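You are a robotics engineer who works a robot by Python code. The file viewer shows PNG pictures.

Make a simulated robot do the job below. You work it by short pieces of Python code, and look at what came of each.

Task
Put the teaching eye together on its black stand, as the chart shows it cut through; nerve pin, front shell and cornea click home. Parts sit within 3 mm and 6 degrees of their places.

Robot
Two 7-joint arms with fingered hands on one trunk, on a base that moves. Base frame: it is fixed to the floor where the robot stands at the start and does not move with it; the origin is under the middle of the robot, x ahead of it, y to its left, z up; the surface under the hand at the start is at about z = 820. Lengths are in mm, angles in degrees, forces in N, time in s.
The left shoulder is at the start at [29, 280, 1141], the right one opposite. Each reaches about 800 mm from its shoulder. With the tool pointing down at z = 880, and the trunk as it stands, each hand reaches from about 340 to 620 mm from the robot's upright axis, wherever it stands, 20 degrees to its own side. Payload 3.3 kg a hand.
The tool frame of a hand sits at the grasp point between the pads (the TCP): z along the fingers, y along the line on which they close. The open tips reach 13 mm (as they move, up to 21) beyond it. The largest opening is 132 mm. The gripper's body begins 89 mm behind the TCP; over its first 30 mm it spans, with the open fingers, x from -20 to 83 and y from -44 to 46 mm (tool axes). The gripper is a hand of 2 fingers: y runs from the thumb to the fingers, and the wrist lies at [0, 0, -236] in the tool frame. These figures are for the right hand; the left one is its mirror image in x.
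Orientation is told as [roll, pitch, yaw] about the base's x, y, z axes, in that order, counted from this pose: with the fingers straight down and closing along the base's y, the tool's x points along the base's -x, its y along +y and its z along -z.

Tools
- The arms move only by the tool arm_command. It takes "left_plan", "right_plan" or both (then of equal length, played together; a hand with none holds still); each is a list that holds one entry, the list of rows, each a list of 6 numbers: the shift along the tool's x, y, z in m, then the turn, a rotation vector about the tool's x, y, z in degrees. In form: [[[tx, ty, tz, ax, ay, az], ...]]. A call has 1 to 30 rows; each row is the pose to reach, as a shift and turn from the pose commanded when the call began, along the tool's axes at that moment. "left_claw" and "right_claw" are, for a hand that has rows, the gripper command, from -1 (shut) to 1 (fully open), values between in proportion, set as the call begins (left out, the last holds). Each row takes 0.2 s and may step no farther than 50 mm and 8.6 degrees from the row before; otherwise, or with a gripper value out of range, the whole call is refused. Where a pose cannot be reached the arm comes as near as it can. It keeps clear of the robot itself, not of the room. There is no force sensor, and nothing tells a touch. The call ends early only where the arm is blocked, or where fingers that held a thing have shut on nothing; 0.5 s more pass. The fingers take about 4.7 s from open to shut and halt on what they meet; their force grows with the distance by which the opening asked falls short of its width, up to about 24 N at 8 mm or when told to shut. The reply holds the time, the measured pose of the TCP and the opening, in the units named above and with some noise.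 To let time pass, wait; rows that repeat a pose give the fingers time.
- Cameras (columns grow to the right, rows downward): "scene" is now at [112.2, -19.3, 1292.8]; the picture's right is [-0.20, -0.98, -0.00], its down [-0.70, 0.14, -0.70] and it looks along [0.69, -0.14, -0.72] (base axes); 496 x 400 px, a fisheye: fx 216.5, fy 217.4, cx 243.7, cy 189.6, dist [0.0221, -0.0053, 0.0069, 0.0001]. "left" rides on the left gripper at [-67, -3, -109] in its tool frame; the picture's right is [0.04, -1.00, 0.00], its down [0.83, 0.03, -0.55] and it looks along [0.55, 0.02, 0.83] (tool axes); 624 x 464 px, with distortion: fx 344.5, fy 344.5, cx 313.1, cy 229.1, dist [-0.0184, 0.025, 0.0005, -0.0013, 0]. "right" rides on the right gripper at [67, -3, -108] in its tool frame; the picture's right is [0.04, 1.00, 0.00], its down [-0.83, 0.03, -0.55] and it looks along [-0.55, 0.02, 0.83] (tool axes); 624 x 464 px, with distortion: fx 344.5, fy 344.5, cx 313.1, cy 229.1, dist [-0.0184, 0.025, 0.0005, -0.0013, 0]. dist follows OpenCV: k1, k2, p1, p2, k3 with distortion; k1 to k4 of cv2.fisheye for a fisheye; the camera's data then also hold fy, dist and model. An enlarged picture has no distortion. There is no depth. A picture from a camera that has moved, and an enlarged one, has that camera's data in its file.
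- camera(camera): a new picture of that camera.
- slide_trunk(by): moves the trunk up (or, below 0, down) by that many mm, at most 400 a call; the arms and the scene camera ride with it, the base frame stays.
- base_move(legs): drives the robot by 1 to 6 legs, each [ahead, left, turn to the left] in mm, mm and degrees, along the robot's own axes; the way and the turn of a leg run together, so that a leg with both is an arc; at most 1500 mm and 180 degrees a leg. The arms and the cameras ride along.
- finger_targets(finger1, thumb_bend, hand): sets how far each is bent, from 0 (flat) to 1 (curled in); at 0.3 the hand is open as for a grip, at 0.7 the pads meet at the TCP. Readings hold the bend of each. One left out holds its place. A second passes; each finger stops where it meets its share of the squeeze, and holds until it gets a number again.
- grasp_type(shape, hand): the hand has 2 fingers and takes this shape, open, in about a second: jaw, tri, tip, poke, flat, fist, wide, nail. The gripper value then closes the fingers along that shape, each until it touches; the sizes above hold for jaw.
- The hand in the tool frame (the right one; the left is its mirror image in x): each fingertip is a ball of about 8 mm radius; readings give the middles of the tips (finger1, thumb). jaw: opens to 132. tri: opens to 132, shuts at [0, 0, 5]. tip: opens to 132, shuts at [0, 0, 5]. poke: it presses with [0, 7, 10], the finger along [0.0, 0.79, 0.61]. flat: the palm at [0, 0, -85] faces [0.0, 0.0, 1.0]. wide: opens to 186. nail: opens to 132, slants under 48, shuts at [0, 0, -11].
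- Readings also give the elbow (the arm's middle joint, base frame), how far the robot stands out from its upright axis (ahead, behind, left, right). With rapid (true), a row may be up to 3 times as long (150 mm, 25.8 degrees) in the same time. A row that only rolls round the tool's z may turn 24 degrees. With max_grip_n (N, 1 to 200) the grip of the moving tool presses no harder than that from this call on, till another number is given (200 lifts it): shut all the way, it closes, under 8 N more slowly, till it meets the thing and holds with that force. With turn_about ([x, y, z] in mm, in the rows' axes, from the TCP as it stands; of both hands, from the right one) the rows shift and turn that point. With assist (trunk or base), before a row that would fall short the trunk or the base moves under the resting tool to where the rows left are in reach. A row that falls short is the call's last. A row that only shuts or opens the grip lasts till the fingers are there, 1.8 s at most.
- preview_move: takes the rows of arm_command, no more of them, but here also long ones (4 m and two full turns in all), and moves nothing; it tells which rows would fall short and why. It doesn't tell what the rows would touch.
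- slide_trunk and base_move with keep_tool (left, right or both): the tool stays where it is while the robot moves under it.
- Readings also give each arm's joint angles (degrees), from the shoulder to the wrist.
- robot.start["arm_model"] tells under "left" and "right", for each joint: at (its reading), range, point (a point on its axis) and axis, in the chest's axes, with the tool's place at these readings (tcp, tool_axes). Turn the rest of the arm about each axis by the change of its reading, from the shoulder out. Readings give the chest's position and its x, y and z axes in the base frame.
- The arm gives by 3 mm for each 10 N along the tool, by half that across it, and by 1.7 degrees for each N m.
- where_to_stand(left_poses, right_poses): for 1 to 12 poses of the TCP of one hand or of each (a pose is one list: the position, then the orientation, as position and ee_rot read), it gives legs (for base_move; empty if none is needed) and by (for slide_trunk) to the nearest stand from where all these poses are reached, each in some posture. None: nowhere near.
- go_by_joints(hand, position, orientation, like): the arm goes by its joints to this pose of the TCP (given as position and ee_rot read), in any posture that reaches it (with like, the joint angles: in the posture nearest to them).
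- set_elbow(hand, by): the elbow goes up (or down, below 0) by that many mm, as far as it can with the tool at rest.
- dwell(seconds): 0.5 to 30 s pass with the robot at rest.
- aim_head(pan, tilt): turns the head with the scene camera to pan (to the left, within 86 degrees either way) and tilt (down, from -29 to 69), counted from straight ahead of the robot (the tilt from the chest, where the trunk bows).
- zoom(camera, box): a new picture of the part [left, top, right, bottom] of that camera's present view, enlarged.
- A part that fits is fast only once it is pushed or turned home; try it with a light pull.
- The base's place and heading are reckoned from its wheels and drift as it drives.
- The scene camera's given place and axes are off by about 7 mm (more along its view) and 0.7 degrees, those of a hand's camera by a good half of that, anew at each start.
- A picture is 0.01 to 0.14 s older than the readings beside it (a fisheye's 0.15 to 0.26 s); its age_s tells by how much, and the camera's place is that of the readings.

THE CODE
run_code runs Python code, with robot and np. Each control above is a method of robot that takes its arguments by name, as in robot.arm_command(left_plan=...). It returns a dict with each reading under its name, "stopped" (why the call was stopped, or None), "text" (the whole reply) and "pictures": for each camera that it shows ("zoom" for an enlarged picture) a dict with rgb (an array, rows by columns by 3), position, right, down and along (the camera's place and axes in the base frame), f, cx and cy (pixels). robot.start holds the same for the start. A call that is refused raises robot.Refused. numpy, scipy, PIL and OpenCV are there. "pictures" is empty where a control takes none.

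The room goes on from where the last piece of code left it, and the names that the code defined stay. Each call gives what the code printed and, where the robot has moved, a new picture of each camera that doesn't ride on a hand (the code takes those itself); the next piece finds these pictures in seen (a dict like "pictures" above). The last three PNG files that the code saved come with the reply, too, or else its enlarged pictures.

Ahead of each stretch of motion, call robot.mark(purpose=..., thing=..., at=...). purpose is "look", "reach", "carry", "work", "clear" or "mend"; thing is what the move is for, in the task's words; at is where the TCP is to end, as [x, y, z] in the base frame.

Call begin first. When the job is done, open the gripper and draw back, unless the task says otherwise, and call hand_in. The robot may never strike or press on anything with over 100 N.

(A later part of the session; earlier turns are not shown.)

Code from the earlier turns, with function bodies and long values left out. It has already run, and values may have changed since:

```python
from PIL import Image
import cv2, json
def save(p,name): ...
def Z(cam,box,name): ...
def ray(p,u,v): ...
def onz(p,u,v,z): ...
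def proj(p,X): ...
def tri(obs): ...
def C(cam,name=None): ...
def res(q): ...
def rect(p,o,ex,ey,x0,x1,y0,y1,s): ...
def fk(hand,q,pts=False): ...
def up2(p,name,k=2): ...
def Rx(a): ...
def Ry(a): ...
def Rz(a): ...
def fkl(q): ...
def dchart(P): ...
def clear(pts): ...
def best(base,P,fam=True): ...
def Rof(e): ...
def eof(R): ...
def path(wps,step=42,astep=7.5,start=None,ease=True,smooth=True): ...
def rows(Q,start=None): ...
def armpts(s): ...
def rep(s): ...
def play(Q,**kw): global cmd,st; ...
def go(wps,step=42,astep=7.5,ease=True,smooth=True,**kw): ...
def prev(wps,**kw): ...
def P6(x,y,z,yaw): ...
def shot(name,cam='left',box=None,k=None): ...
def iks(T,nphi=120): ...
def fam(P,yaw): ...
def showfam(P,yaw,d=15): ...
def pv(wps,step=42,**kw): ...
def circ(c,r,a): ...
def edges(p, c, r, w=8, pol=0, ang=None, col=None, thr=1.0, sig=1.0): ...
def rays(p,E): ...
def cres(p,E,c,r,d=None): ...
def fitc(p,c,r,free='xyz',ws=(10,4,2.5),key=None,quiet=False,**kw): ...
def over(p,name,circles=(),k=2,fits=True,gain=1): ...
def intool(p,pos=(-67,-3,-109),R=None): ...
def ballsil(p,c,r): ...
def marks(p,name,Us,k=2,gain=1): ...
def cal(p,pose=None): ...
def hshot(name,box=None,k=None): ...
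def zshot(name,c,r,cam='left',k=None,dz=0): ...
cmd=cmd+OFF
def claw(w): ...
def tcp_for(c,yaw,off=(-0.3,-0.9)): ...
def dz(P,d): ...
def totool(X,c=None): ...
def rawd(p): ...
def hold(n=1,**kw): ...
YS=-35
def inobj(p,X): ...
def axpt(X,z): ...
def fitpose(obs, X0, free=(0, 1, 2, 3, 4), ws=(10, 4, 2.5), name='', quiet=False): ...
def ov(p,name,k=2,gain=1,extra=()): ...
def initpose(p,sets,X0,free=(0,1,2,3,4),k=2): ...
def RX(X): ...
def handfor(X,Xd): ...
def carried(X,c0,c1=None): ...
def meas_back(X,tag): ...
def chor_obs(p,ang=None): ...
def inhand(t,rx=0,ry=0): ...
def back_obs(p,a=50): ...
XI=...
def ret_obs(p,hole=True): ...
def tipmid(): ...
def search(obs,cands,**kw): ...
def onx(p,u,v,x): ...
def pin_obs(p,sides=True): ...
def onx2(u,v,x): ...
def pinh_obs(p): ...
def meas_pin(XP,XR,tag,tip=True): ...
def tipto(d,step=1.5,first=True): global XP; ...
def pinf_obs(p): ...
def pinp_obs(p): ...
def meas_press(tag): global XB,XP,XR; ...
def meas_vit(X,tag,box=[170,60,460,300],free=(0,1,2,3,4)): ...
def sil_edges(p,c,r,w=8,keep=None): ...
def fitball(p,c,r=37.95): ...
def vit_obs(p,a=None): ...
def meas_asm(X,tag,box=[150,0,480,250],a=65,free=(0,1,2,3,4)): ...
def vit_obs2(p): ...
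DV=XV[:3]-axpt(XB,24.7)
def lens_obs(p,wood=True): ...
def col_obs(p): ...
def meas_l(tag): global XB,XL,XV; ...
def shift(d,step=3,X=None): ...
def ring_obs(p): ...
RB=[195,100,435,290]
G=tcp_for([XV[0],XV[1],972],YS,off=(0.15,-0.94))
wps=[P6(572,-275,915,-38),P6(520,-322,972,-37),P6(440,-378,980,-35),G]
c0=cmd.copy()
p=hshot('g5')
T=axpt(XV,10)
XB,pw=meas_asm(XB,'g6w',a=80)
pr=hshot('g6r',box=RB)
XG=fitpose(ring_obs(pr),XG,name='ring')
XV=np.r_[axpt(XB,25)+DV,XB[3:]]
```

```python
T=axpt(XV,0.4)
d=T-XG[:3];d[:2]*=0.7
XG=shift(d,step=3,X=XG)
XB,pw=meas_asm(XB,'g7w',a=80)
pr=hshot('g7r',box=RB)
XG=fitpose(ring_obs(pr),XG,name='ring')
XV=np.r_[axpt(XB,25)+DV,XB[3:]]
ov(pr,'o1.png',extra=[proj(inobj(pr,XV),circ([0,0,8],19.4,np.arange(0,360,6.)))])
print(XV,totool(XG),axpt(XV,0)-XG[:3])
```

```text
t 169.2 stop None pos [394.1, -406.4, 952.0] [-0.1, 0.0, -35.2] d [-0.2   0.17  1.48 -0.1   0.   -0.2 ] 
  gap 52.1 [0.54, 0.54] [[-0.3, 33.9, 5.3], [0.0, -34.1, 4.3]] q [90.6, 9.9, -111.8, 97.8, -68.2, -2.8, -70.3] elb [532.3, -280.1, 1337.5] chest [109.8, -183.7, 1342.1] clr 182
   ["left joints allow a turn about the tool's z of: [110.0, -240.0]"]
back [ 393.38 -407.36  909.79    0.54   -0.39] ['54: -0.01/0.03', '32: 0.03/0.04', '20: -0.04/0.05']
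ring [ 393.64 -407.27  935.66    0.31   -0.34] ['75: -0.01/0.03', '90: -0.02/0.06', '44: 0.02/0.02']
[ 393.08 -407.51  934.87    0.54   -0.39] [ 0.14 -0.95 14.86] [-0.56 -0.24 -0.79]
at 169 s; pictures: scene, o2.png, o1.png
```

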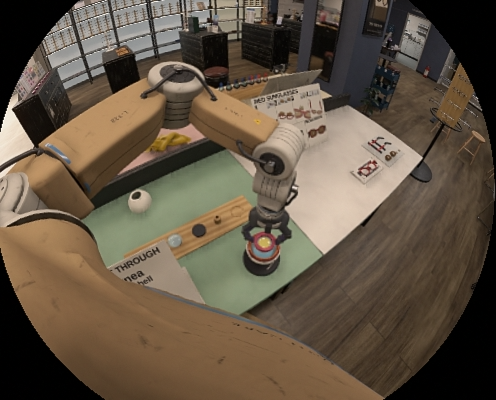

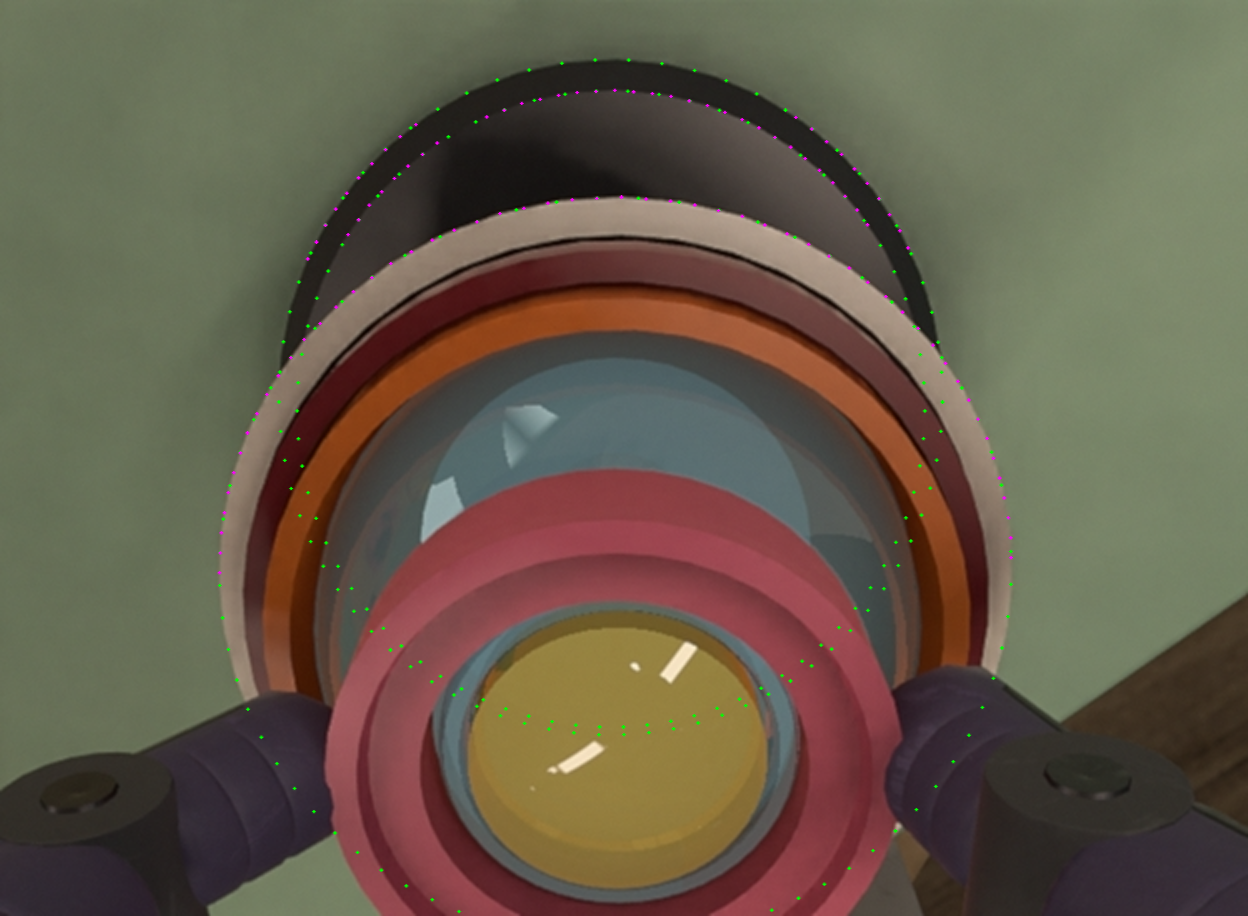

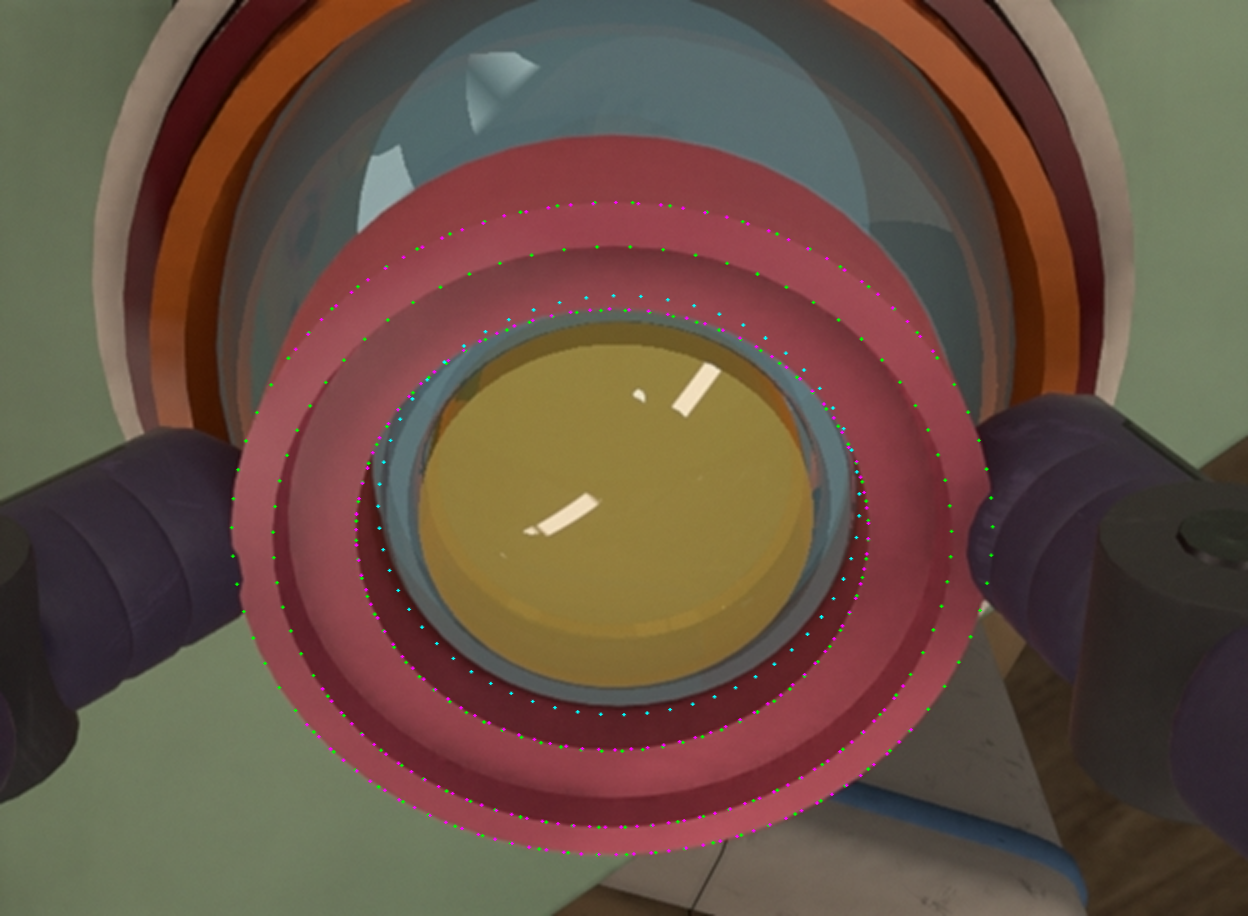

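```python
XG=shift(np.array([-0.3,-0.1,-0.5]),X=XG)
robot.mark(purpose='clear',thing='ciliary ring',at=[float(cmd[0]),float(cmd[1]),978.])
hold(1,left_claw=claw(68))
go([dz(cmd,28)],step=14)
XB,pw=meas_asm(XB,'g8w',a=80)
XV=np.r_[axpt(XB,25)+DV,XB[3:]]
pr=zshot('g8r',axpt(XV,15),36,dz=15)
XG=fitpose(ring_obs(pr),XV,name='ring');ov(pr,'o1.png')
print(XG,axpt(XB,25),XB[3:])
```

```text
t 169.6 stop None pos [394.0, -407.9, 948.5] [-0.1, 0.0, -35.2] d [-0.   -1.23 -1.52 -0.1   0.   -0.2 ] 
  gap 52.1 [0.54, 0.54] [[-0.3, 33.9, 5.3], [0.0, -34.1, 4.3]] q [90.4, 9.7, -111.9, 97.6, -68.1, -2.9, -70.3] elb [530.9, -279.8, 1334.9] chest [109.8, -183.7, 1342.1] clr 182
   ["left joints allow a turn about the tool's z of: [110.0, -240.0]"]
t 170.6 stop None pos [394.0, -407.9, 948.6] [-0.1, 0.0, -35.2] d [-0.   -1.23 -1.42 -0.1   0.   -0.2 ] 
  gap 68.1 [0.49, 0.49] [[0.2, 41.6, 4.8], [-0.5, -43.7, 4.0]] q [90.4, 9.7, -111.9, 97.6, -68.1, -2.9, -70.3] elb [530.9, -279.8, 1334.9] chest [109.8, -183.7, 1342.1] clr 182
   ["left joints allow a turn about the tool's z of: [110.0, -240.0]"]
t 171.8 stop None pos [395.4, -408.8, 978.6] [-0.1, 0.0, -35.2] d [ 1.4  -2.13  0.58 -0.1   0.   -0.2 ] 
  gap 68.4 [0.49, 0.49] [[0.2, 41.6, 4.8], [-0.2, -43.0, 5.1]] q [93.8, 10.7, -109.4, 100.6, -70.6, -0.2, -68.4] elb [536.5, -274.2, 1351.1] chest [109.8, -183.7, 1342.1] clr 186
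   ["left joints allow a turn about the tool's z of: [110.0, -240.0]"]
back [ 393.18 -406.66  910.54    0.61   -0.38] ['54: -0.00/0.03', '32: 0.02/0.03', '20: -0.05/0.05']
ring [ 392.69 -406.82  934.7     0.52   -0.18] ['76: -0.01/0.02', '90: -0.03/0.05', '44: 0.03/0.03']
[ 392.69 -406.82  934.7     0.52   -0.18] [ 393.02 -406.93  935.54] [ 0.61 -0.38]
at 172 s; pictures: scene, o2.png, o1.png
```

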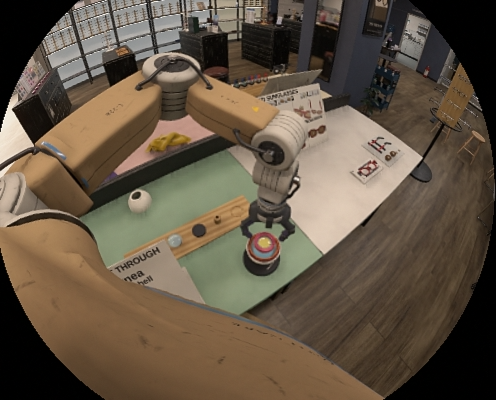

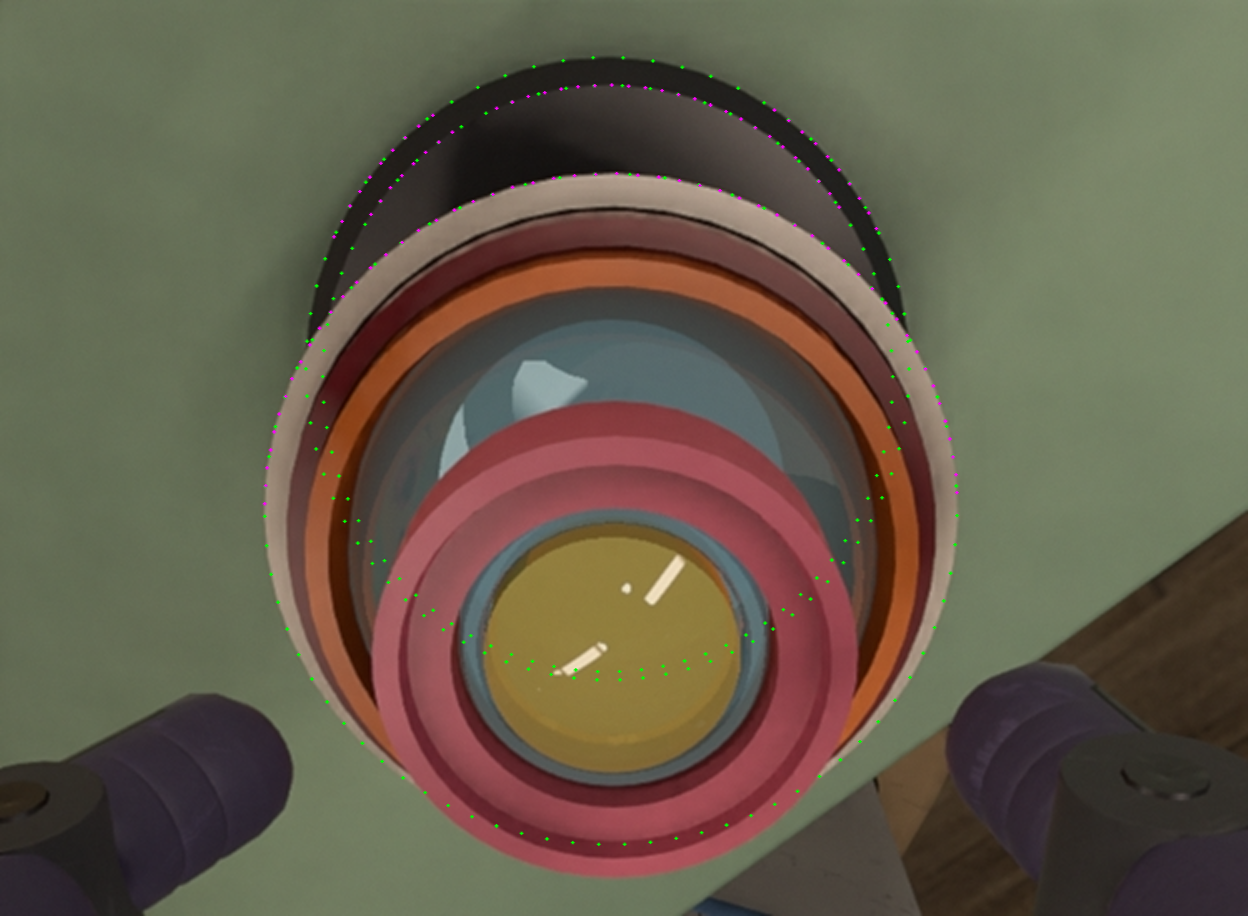

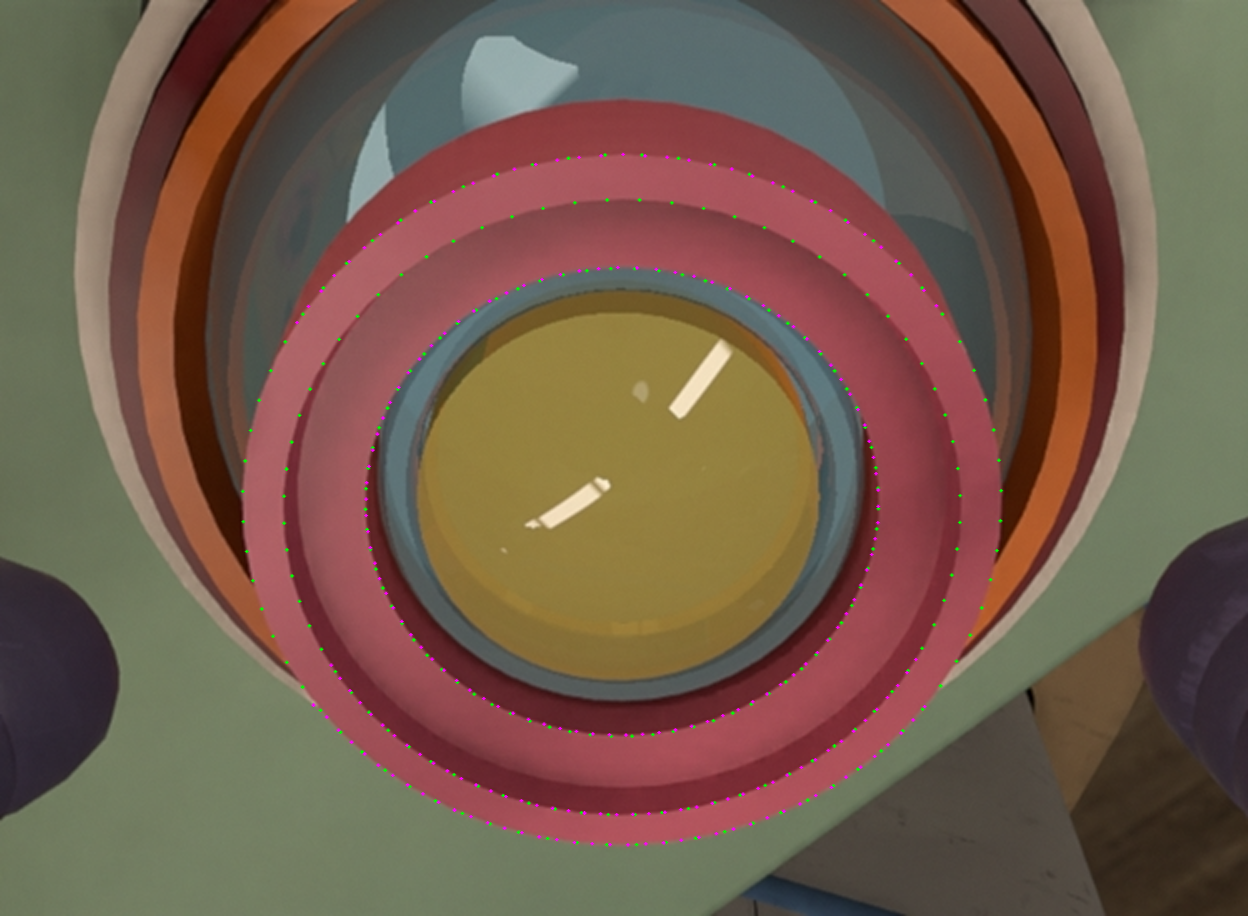

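```python
DG=XG[:3]-axpt(XB,24.2);print(DG,XI)
G=tcp_for([XI[0],XI[1],872],0,off=(0.3,-1.1))
wps=[P6(450,-385,980,-33),P6(560,-305,960,-24),P6(592,-160,925,-12),P6(566,-58,890,-2),G]
print(pv(wps))
robot.mark(purpose='reach',thing='iris',at=[float(G[0]),float(G[1]),846.])
go(wps,step=40,left_claw=claw(63))
def iris_obs(p): return [(p,0,24.8,dict(col=[1,0,-1],ang=[(100,260)])),(p,-5.5,24.8,dict(col=[1,0,-1],ang=[(-70,70)]))]
p=hshot('i1');Image.fromarray(cv2.resize(p['rgb'],None,fx=2,fy=2,interpolation=cv2.INTER_CUBIC)).save('o2.png')
pi=zshot('i1z',XI[:3],34,dz=15)
XI=search(iris_obs(pi),[np.r_[XI[0]+a,XI[1]+b,XI[2],0,0] for a in(-3,-1.5,0,1.5,3) for b in(-3,-1.5,0,1.5,3)],free=(0,1,2),name='iris');ov(pi,'o1.png',gain=1.5)
```

```text
[-0.33  0.1  -0.03] [557.47 -32.82 842.53   0.     0.  ]
ok
t 175.2 stop None pos [558.5, -30.5, 872.2] [0.0, -0.1, 0.3] d [ 0.73  1.22  0.2   0.   -0.1   0.3 ] 
  gap 63.0 [0.51, 0.51] [[0.0, 40.0, 5.0], [0.1, -40.0, 5.2]] q [75.5, 93.1, -131.8, 124.7, -38.2, -27.7, -104.6] elb [603.7, 112.3, 1322.8] chest [112.9, -181.3, 1341.4] clr 73
   ["left joints allow a turn about the tool's z of: [60.0, -270.0]"]
iris [558.12 -33.65 843.22   0.     0.  ] ['54: -0.01/0.02', '44: 0.00/0.02']
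at 175 s; pictures: scene, o2.png, o1.png
```

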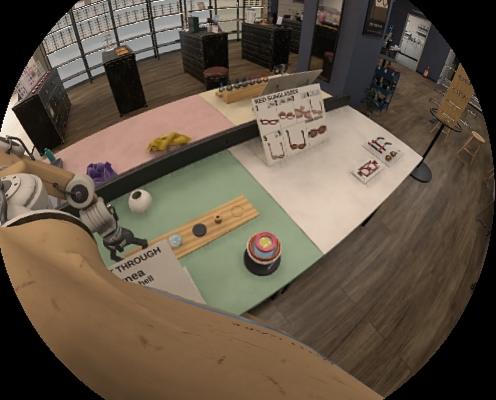

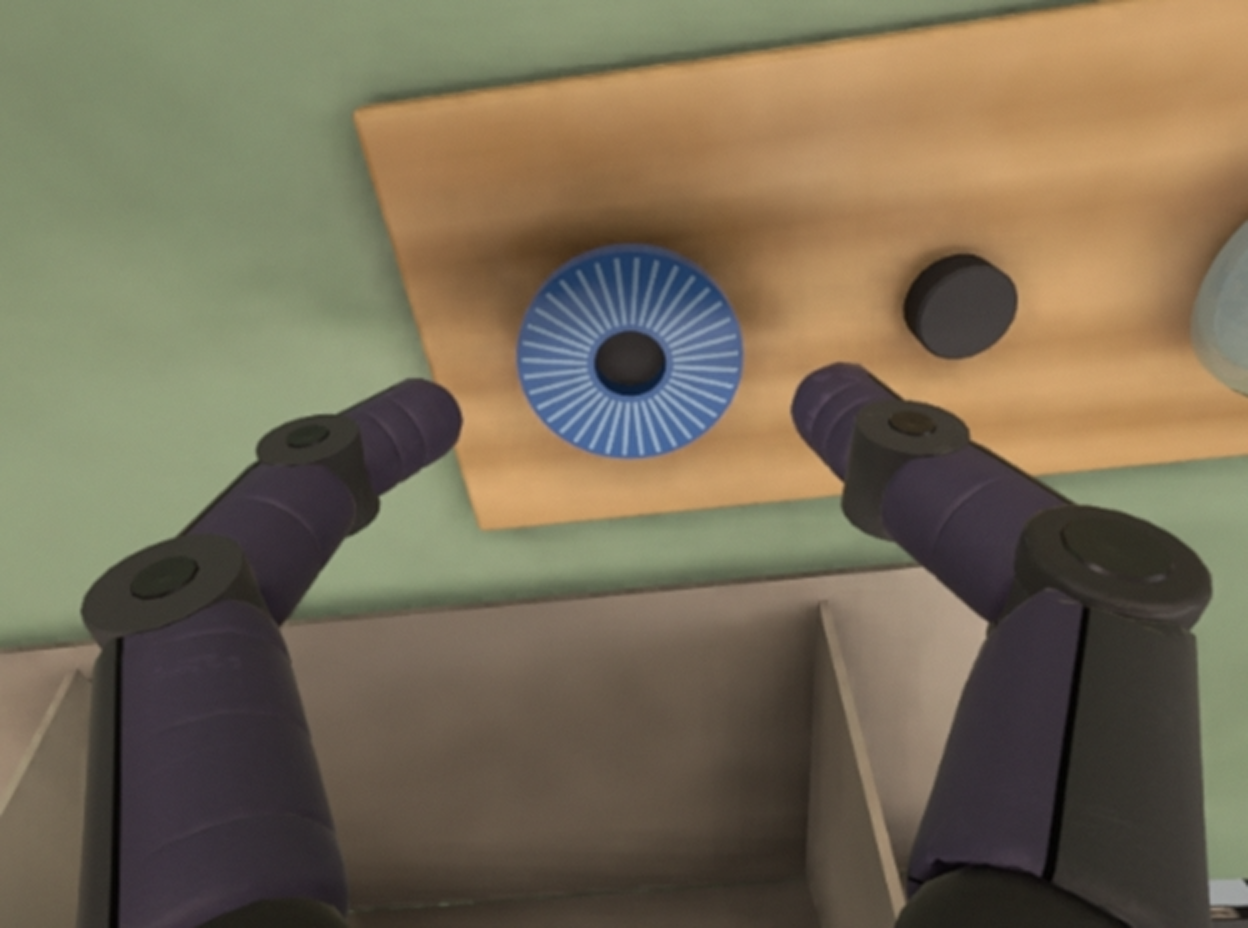

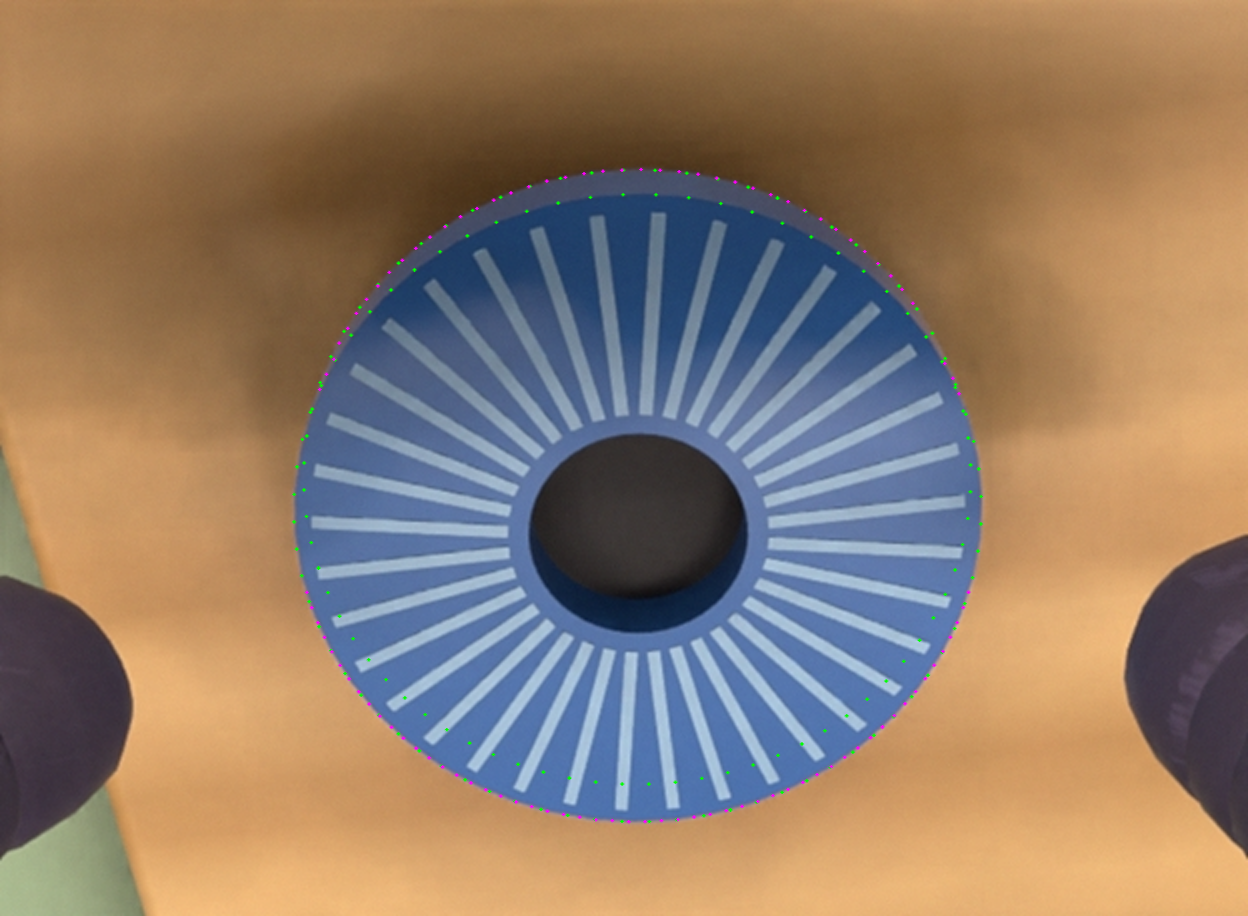

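```python
G=tcp_for([XI[0],XI[1],XI[2]+3.0],0,off=(0.2,-1.0))
go([np.r_[G[:2],G[2]+12,G[3:]],G],step=10)
IB=[215,120,415,270]
def iris_obs(p): return [(p,0,24.8,dict(col=[1,0,-1],ang=[(115,245)])),(p,-5.5,24.8,dict(col=[1,0,-1],ang=[(-60,60)])),(p,0,7.8,dict(col=[0,0.5,1]))]
pi=hshot('i2z',box=IB)
XI=fitpose(iris_obs(pi),XI,name='iris');ov(pi,'o1.png',gain=1.5);print(totool(XI))
```

```text
t 177.0 stop None pos [557.7, -33.6, 847.5] [-0.1, 0.2, 0.1] d [-0.62 -0.95  1.28 -0.1   0.2   0.1 ] 
  gap 63.0 [0.51, 0.51] [[0.0, 40.0, 5.0], [0.1, -40.0, 5.2]] q [71.2, 86.9, -134.7, 120.2, -29.9, -27.6, -105.0] elb [616.5, 85.2, 1315.0] chest [112.9, -181.3, 1341.4] clr 70
   ["left joints allow a turn about the tool's z of: [60.0, -270.0]"]
iris [558.28 -32.36 842.27  -3.23  -1.45] ['7: 0.02/0.15', '28: -0.00/0.02', '27: 0.01/0.07']
[0.04 0.29 3.94]
at 177 s; pictures: scene, o1.png
```

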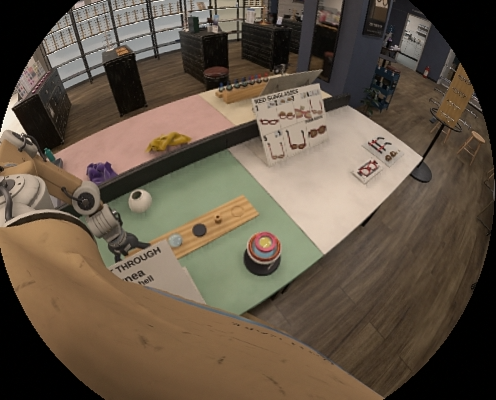

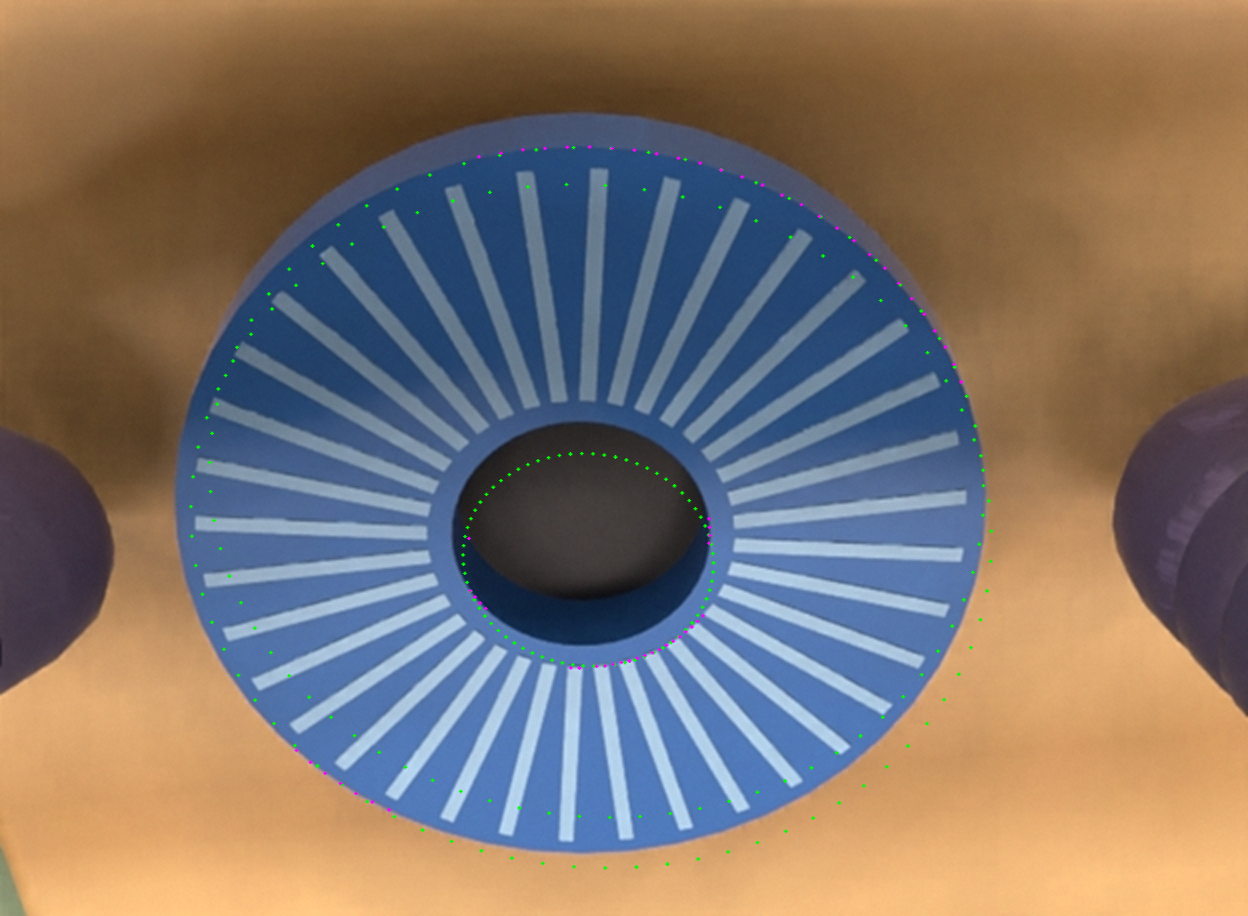

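```python
def grid(X,r=2.4,n=5,zs=(0,)): return [np.r_[X[0]+a,X[1]+b,X[2]+c,X[3:]] for a in np.linspace(-r,r,n) for b in np.linspace(-r,r,n) for c in zs]
XI=search(iris_obs(pi),grid(np.r_[XI[:3],0,0],n=7),name='iris');ov(pi,'o1.png',gain=1.5);print(totool(XI))
```

```text
iris [560.3  -32.   842.45   0.3    0.27] ['44: -0.00/0.01', '39: -0.02/0.02', '90: 0.14/0.14']
[-1.98  0.65  3.77]
at 177 s; pictures: o1.png
```

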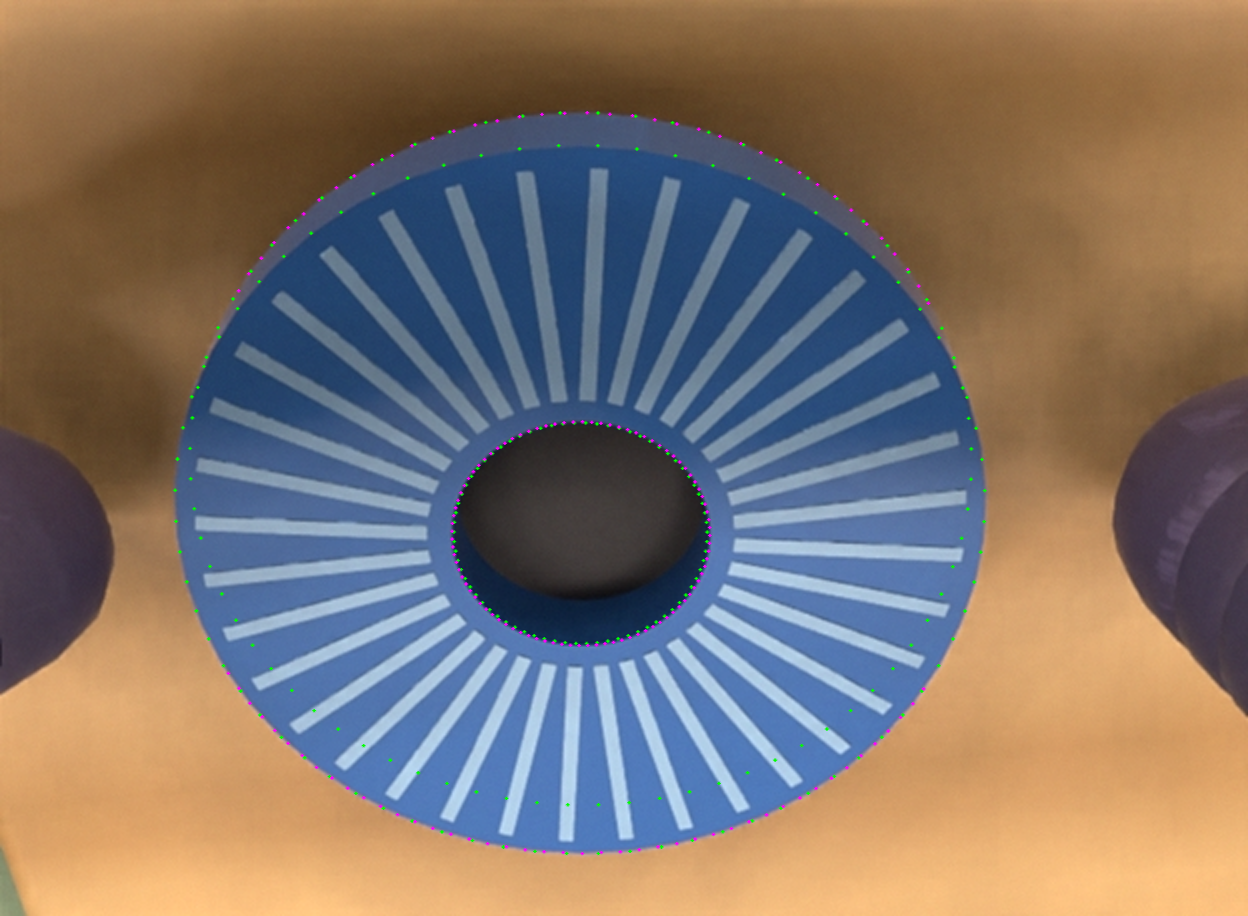

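```python
def iris_obs(p): return [(p,0,24.8,dict(col=[1,0,-1],ang=[(115,245)])),(p,-5.5,24.8,dict(col=[1,0,-1],ang=[(-60,60)])),(p,0,7.94,dict(col=[0,0.5,1]))]
G=tcp_for([XI[0],XI[1],XI[2]+3.0],0,off=(0.2,-1.0))
go([G],step=3)
pi=hshot('i3z',box=IB)
XI=search(iris_obs(pi),grid(XI,r=1.6),name='iris');ov(pi,'o1.png',gain=1.5);print(totool(XI))
```

```text
t 177.5 stop None pos [560.8, -31.6, 845.4] [-0.1, 0.1, 0.2] d [ 0.3  -0.6  -0.05 -0.1   0.1   0.2 ] 
  gap 63.0 [0.51, 0.51] [[0.0, 40.0, 5.0], [0.1, -40.0, 5.2]] q [71.0, 87.1, -134.7, 119.4, -29.4, -27.1, -105.6] elb [615.2, 85.0, 1313.3] chest [112.9, -181.2, 1341.4] clr 73
   ["left joints allow a turn about the tool's z of: [60.0, -270.0]"]
iris [559.63 -32.48 843.23   0.35  -0.06] ['44: -0.00/0.01', '39: 0.01/0.02', '90: -0.01/0.01']
[ 0.87 -1.48  2.22]
at 178 s; pictures: scene, o1.png
```

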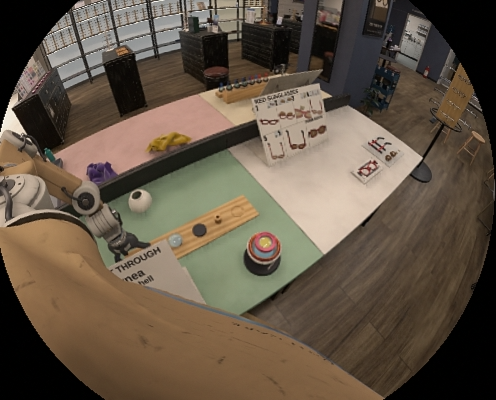

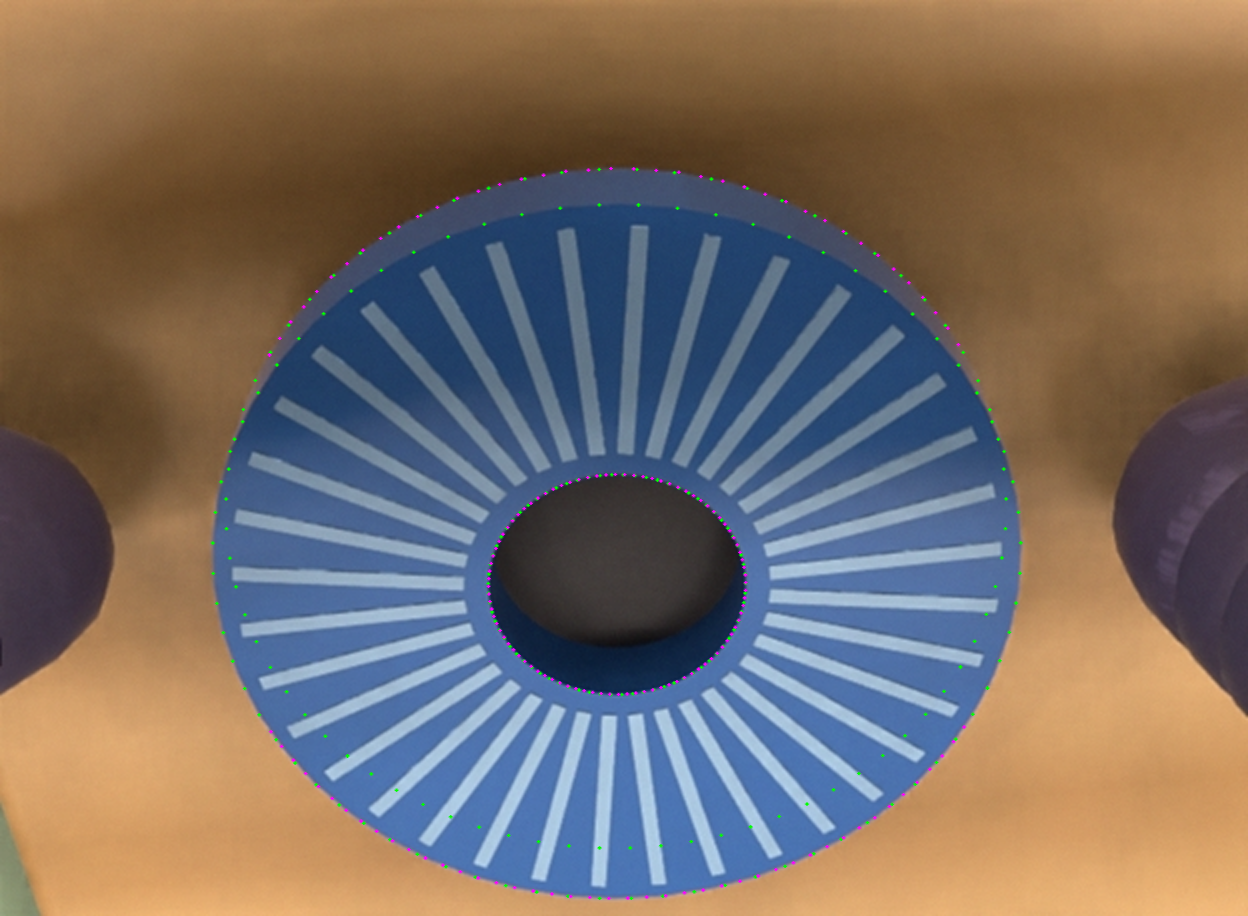

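```python
go([cmd+np.r_[-0.4,-0.3,0.7,0,0,0]])
pi=hshot('i4z',box=IB)
XI=search(iris_obs(pi),grid(XI,r=1.6),name='iris');t=totool(XI);print(t)
if abs(t[0]-0.2)<0.9 and 2<t[2]<3.7:
    hold(1,left_claw=-1,max_grip_n=8)
    pi=hshot('i5z',box=IB)
    XI=search(iris_obs(pi),grid(XI,r=1.6),name='iris');print(totool(XI))
ov(pi,'o1.png',gain=1.5)
```

```text
t 178.0 stop None pos [559.6, -31.4, 845.9] [-0.1, 0.1, 0.1] d [-0.5  -0.1  -0.25 -0.1   0.1   0.1 ] 
  gap 63.0 [0.51, 0.51] [[0.0, 40.0, 5.0], [0.1, -40.0, 5.2]] q [71.1, 87.1, -134.6, 119.6, -29.8, -27.2, -105.4] elb [615.2, 85.0, 1313.3] chest [112.9, -181.2, 1341.4] clr 72
   ["left joints allow a turn about the tool's z of: [60.0, -270.0]"]
iris [559.78 -32.17 843.21   0.34  -0.08] ['44: -0.00/0.01', '39: 0.00/0.01', '90: -0.01/0.01']
[ 0.33 -0.87  2.93]
t 179.5 stop None pos [559.8, -31.5, 845.8] [-0.1, 0.1, 0.1] d [-0.3  -0.2  -0.35 -0.1   0.1   0.1 ] 
  gap 44.4 [0.56, 0.57] [[0.6, 30.7, 4.8], [0.0, -29.7, 3.4]] q [71.1, 87.1, -134.6, 119.6, -29.7, -27.2, -105.4] elb [615.2, 85.0, 1313.3] chest [112.9, -181.2, 1341.4] clr 72
   ["left joints allow a turn about the tool's z of: [60.0, -270.0]"]
iris [559.69 -31.69 843.57   0.02  -0.35] ['44: -0.00/0.01', '40: 0.00/0.01', '90: -0.01/0.01']
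[ 0.42 -0.39  2.57]
at 180 s; pictures: scene, o1.png
```

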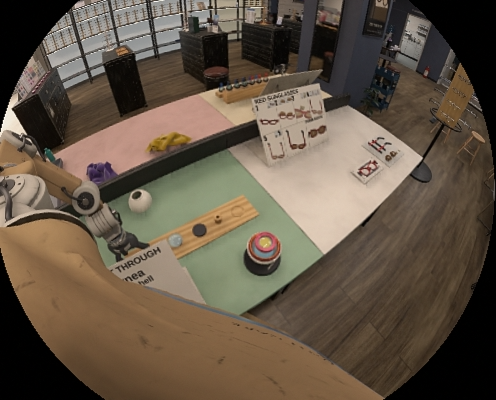

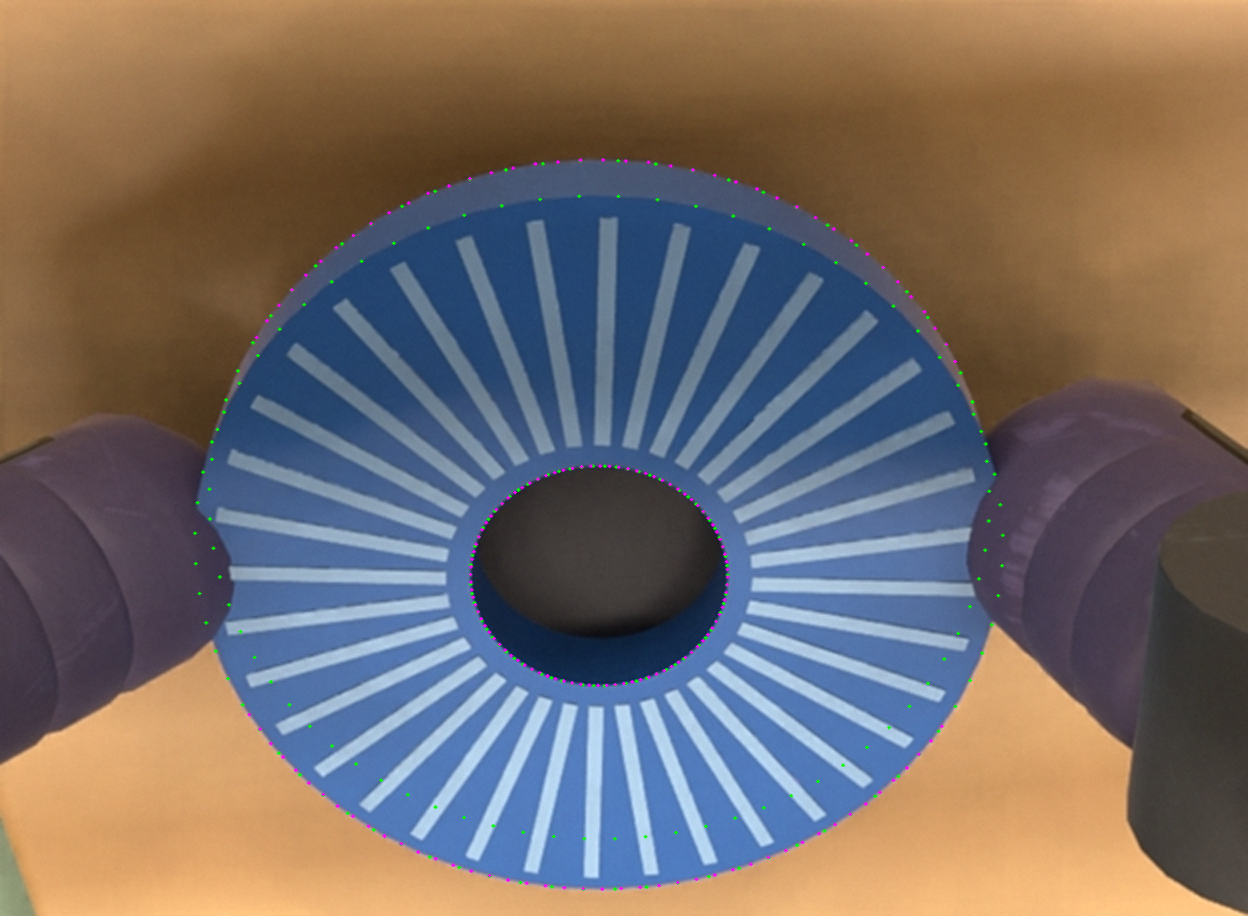

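```python
TI=totool(XI)
G=tcp_for([XG[0],XG[1],974],YS,off=TI[:2])
robot.mark(purpose='carry',thing='iris',at=[float(G[0]),float(G[1]),964.])
c0=cmd.copy();go([dz(cmd,22)],step=11);XI=carried(XI,c0)
pi=hshot('i6z',box=IB)
XI=search(iris_obs(pi),grid(XI,r=1.0,n=3),name='iris');t=totool(XI);print(t);ov(pi,'o1.png',gain=1.5)
wps=[P6(568,-60,892,-2),P6(592,-160,925,-12),P6(560,-305,960,-24),P6(450,-385,981,-33),G]
ok=pv(wps);print(ok)
if ok=='ok' and np.linalg.norm(t-TI)<0.8:
    c0=cmd.copy();go(wps,step=32);XI=carried(XI,c0)
    XB,pw=meas_asm(XB,'i7w',a=80)
    pi=hshot('i7z',box=IB)
    XI=search(iris_obs(pi),grid(XI,r=1.0,n=3),name='iris');t=totool(XI);print(t);ov(pi,'o1.png',gain=1.5)
```

```text
t 180.7 stop None pos [560.4, -32.0, 866.2] [-0.1, 0.1, 0.1] d [ 0.3  -0.7  -1.95 -0.1   0.1   0.1 ] 
  gap 43.6 [0.57, 0.57] [[-0.8, 29.9, 5.4], [0.1, -30.5, 5.3]] q [73.9, 92.1, -131.1, 123.8, -37.1, -27.3, -104.8] elb [605.8, 104.1, 1323.7] chest [112.8, -181.1, 1341.4] clr 73
   ["left joints allow a turn about the tool's z of: [60.0, -270.0]"]
iris [559.68 -31.88 865.42   0.53  -0.25] ['44: -0.01/0.02', '40: 0.01/0.02', '89: -0.01/0.01']
[ 0.43 -0.58  2.73]
ok
t 185.3 stop None pos [394.0, -406.5, 974.4] [-0.4, 0.0, -34.8] d [ 0.74  0.25  0.4  -0.4   0.    0.2 ] 
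  gap 43.6 [0.57, 0.57] [[-0.8, 29.9, 5.4], [0.1, -30.5, 5.3]] q [92.7, 10.7, -108.9, 100.3, -71.0, -1.2, -68.3] elb [536.2, -276.2, 1347.9] chest [111.1, -184.3, 1343.0] clr 186
   ["left joints allow a turn about the tool's z of: [110.0, -240.0]"]
back [ 393.71 -407.18  910.77    0.7    -0.48] ['54: -0.00/0.03', '33: 0.03/0.04', '20: -0.06/0.06']
iris [ 392.58 -407.    971.38    0.03   -0.75] ['44: -0.00/0.02', '37: 0.01/0.03', '89: -0.02/0.02']
[ 0.4  -0.6   2.62]
at 185 s; pictures: scene, o2.png, o1.png
```

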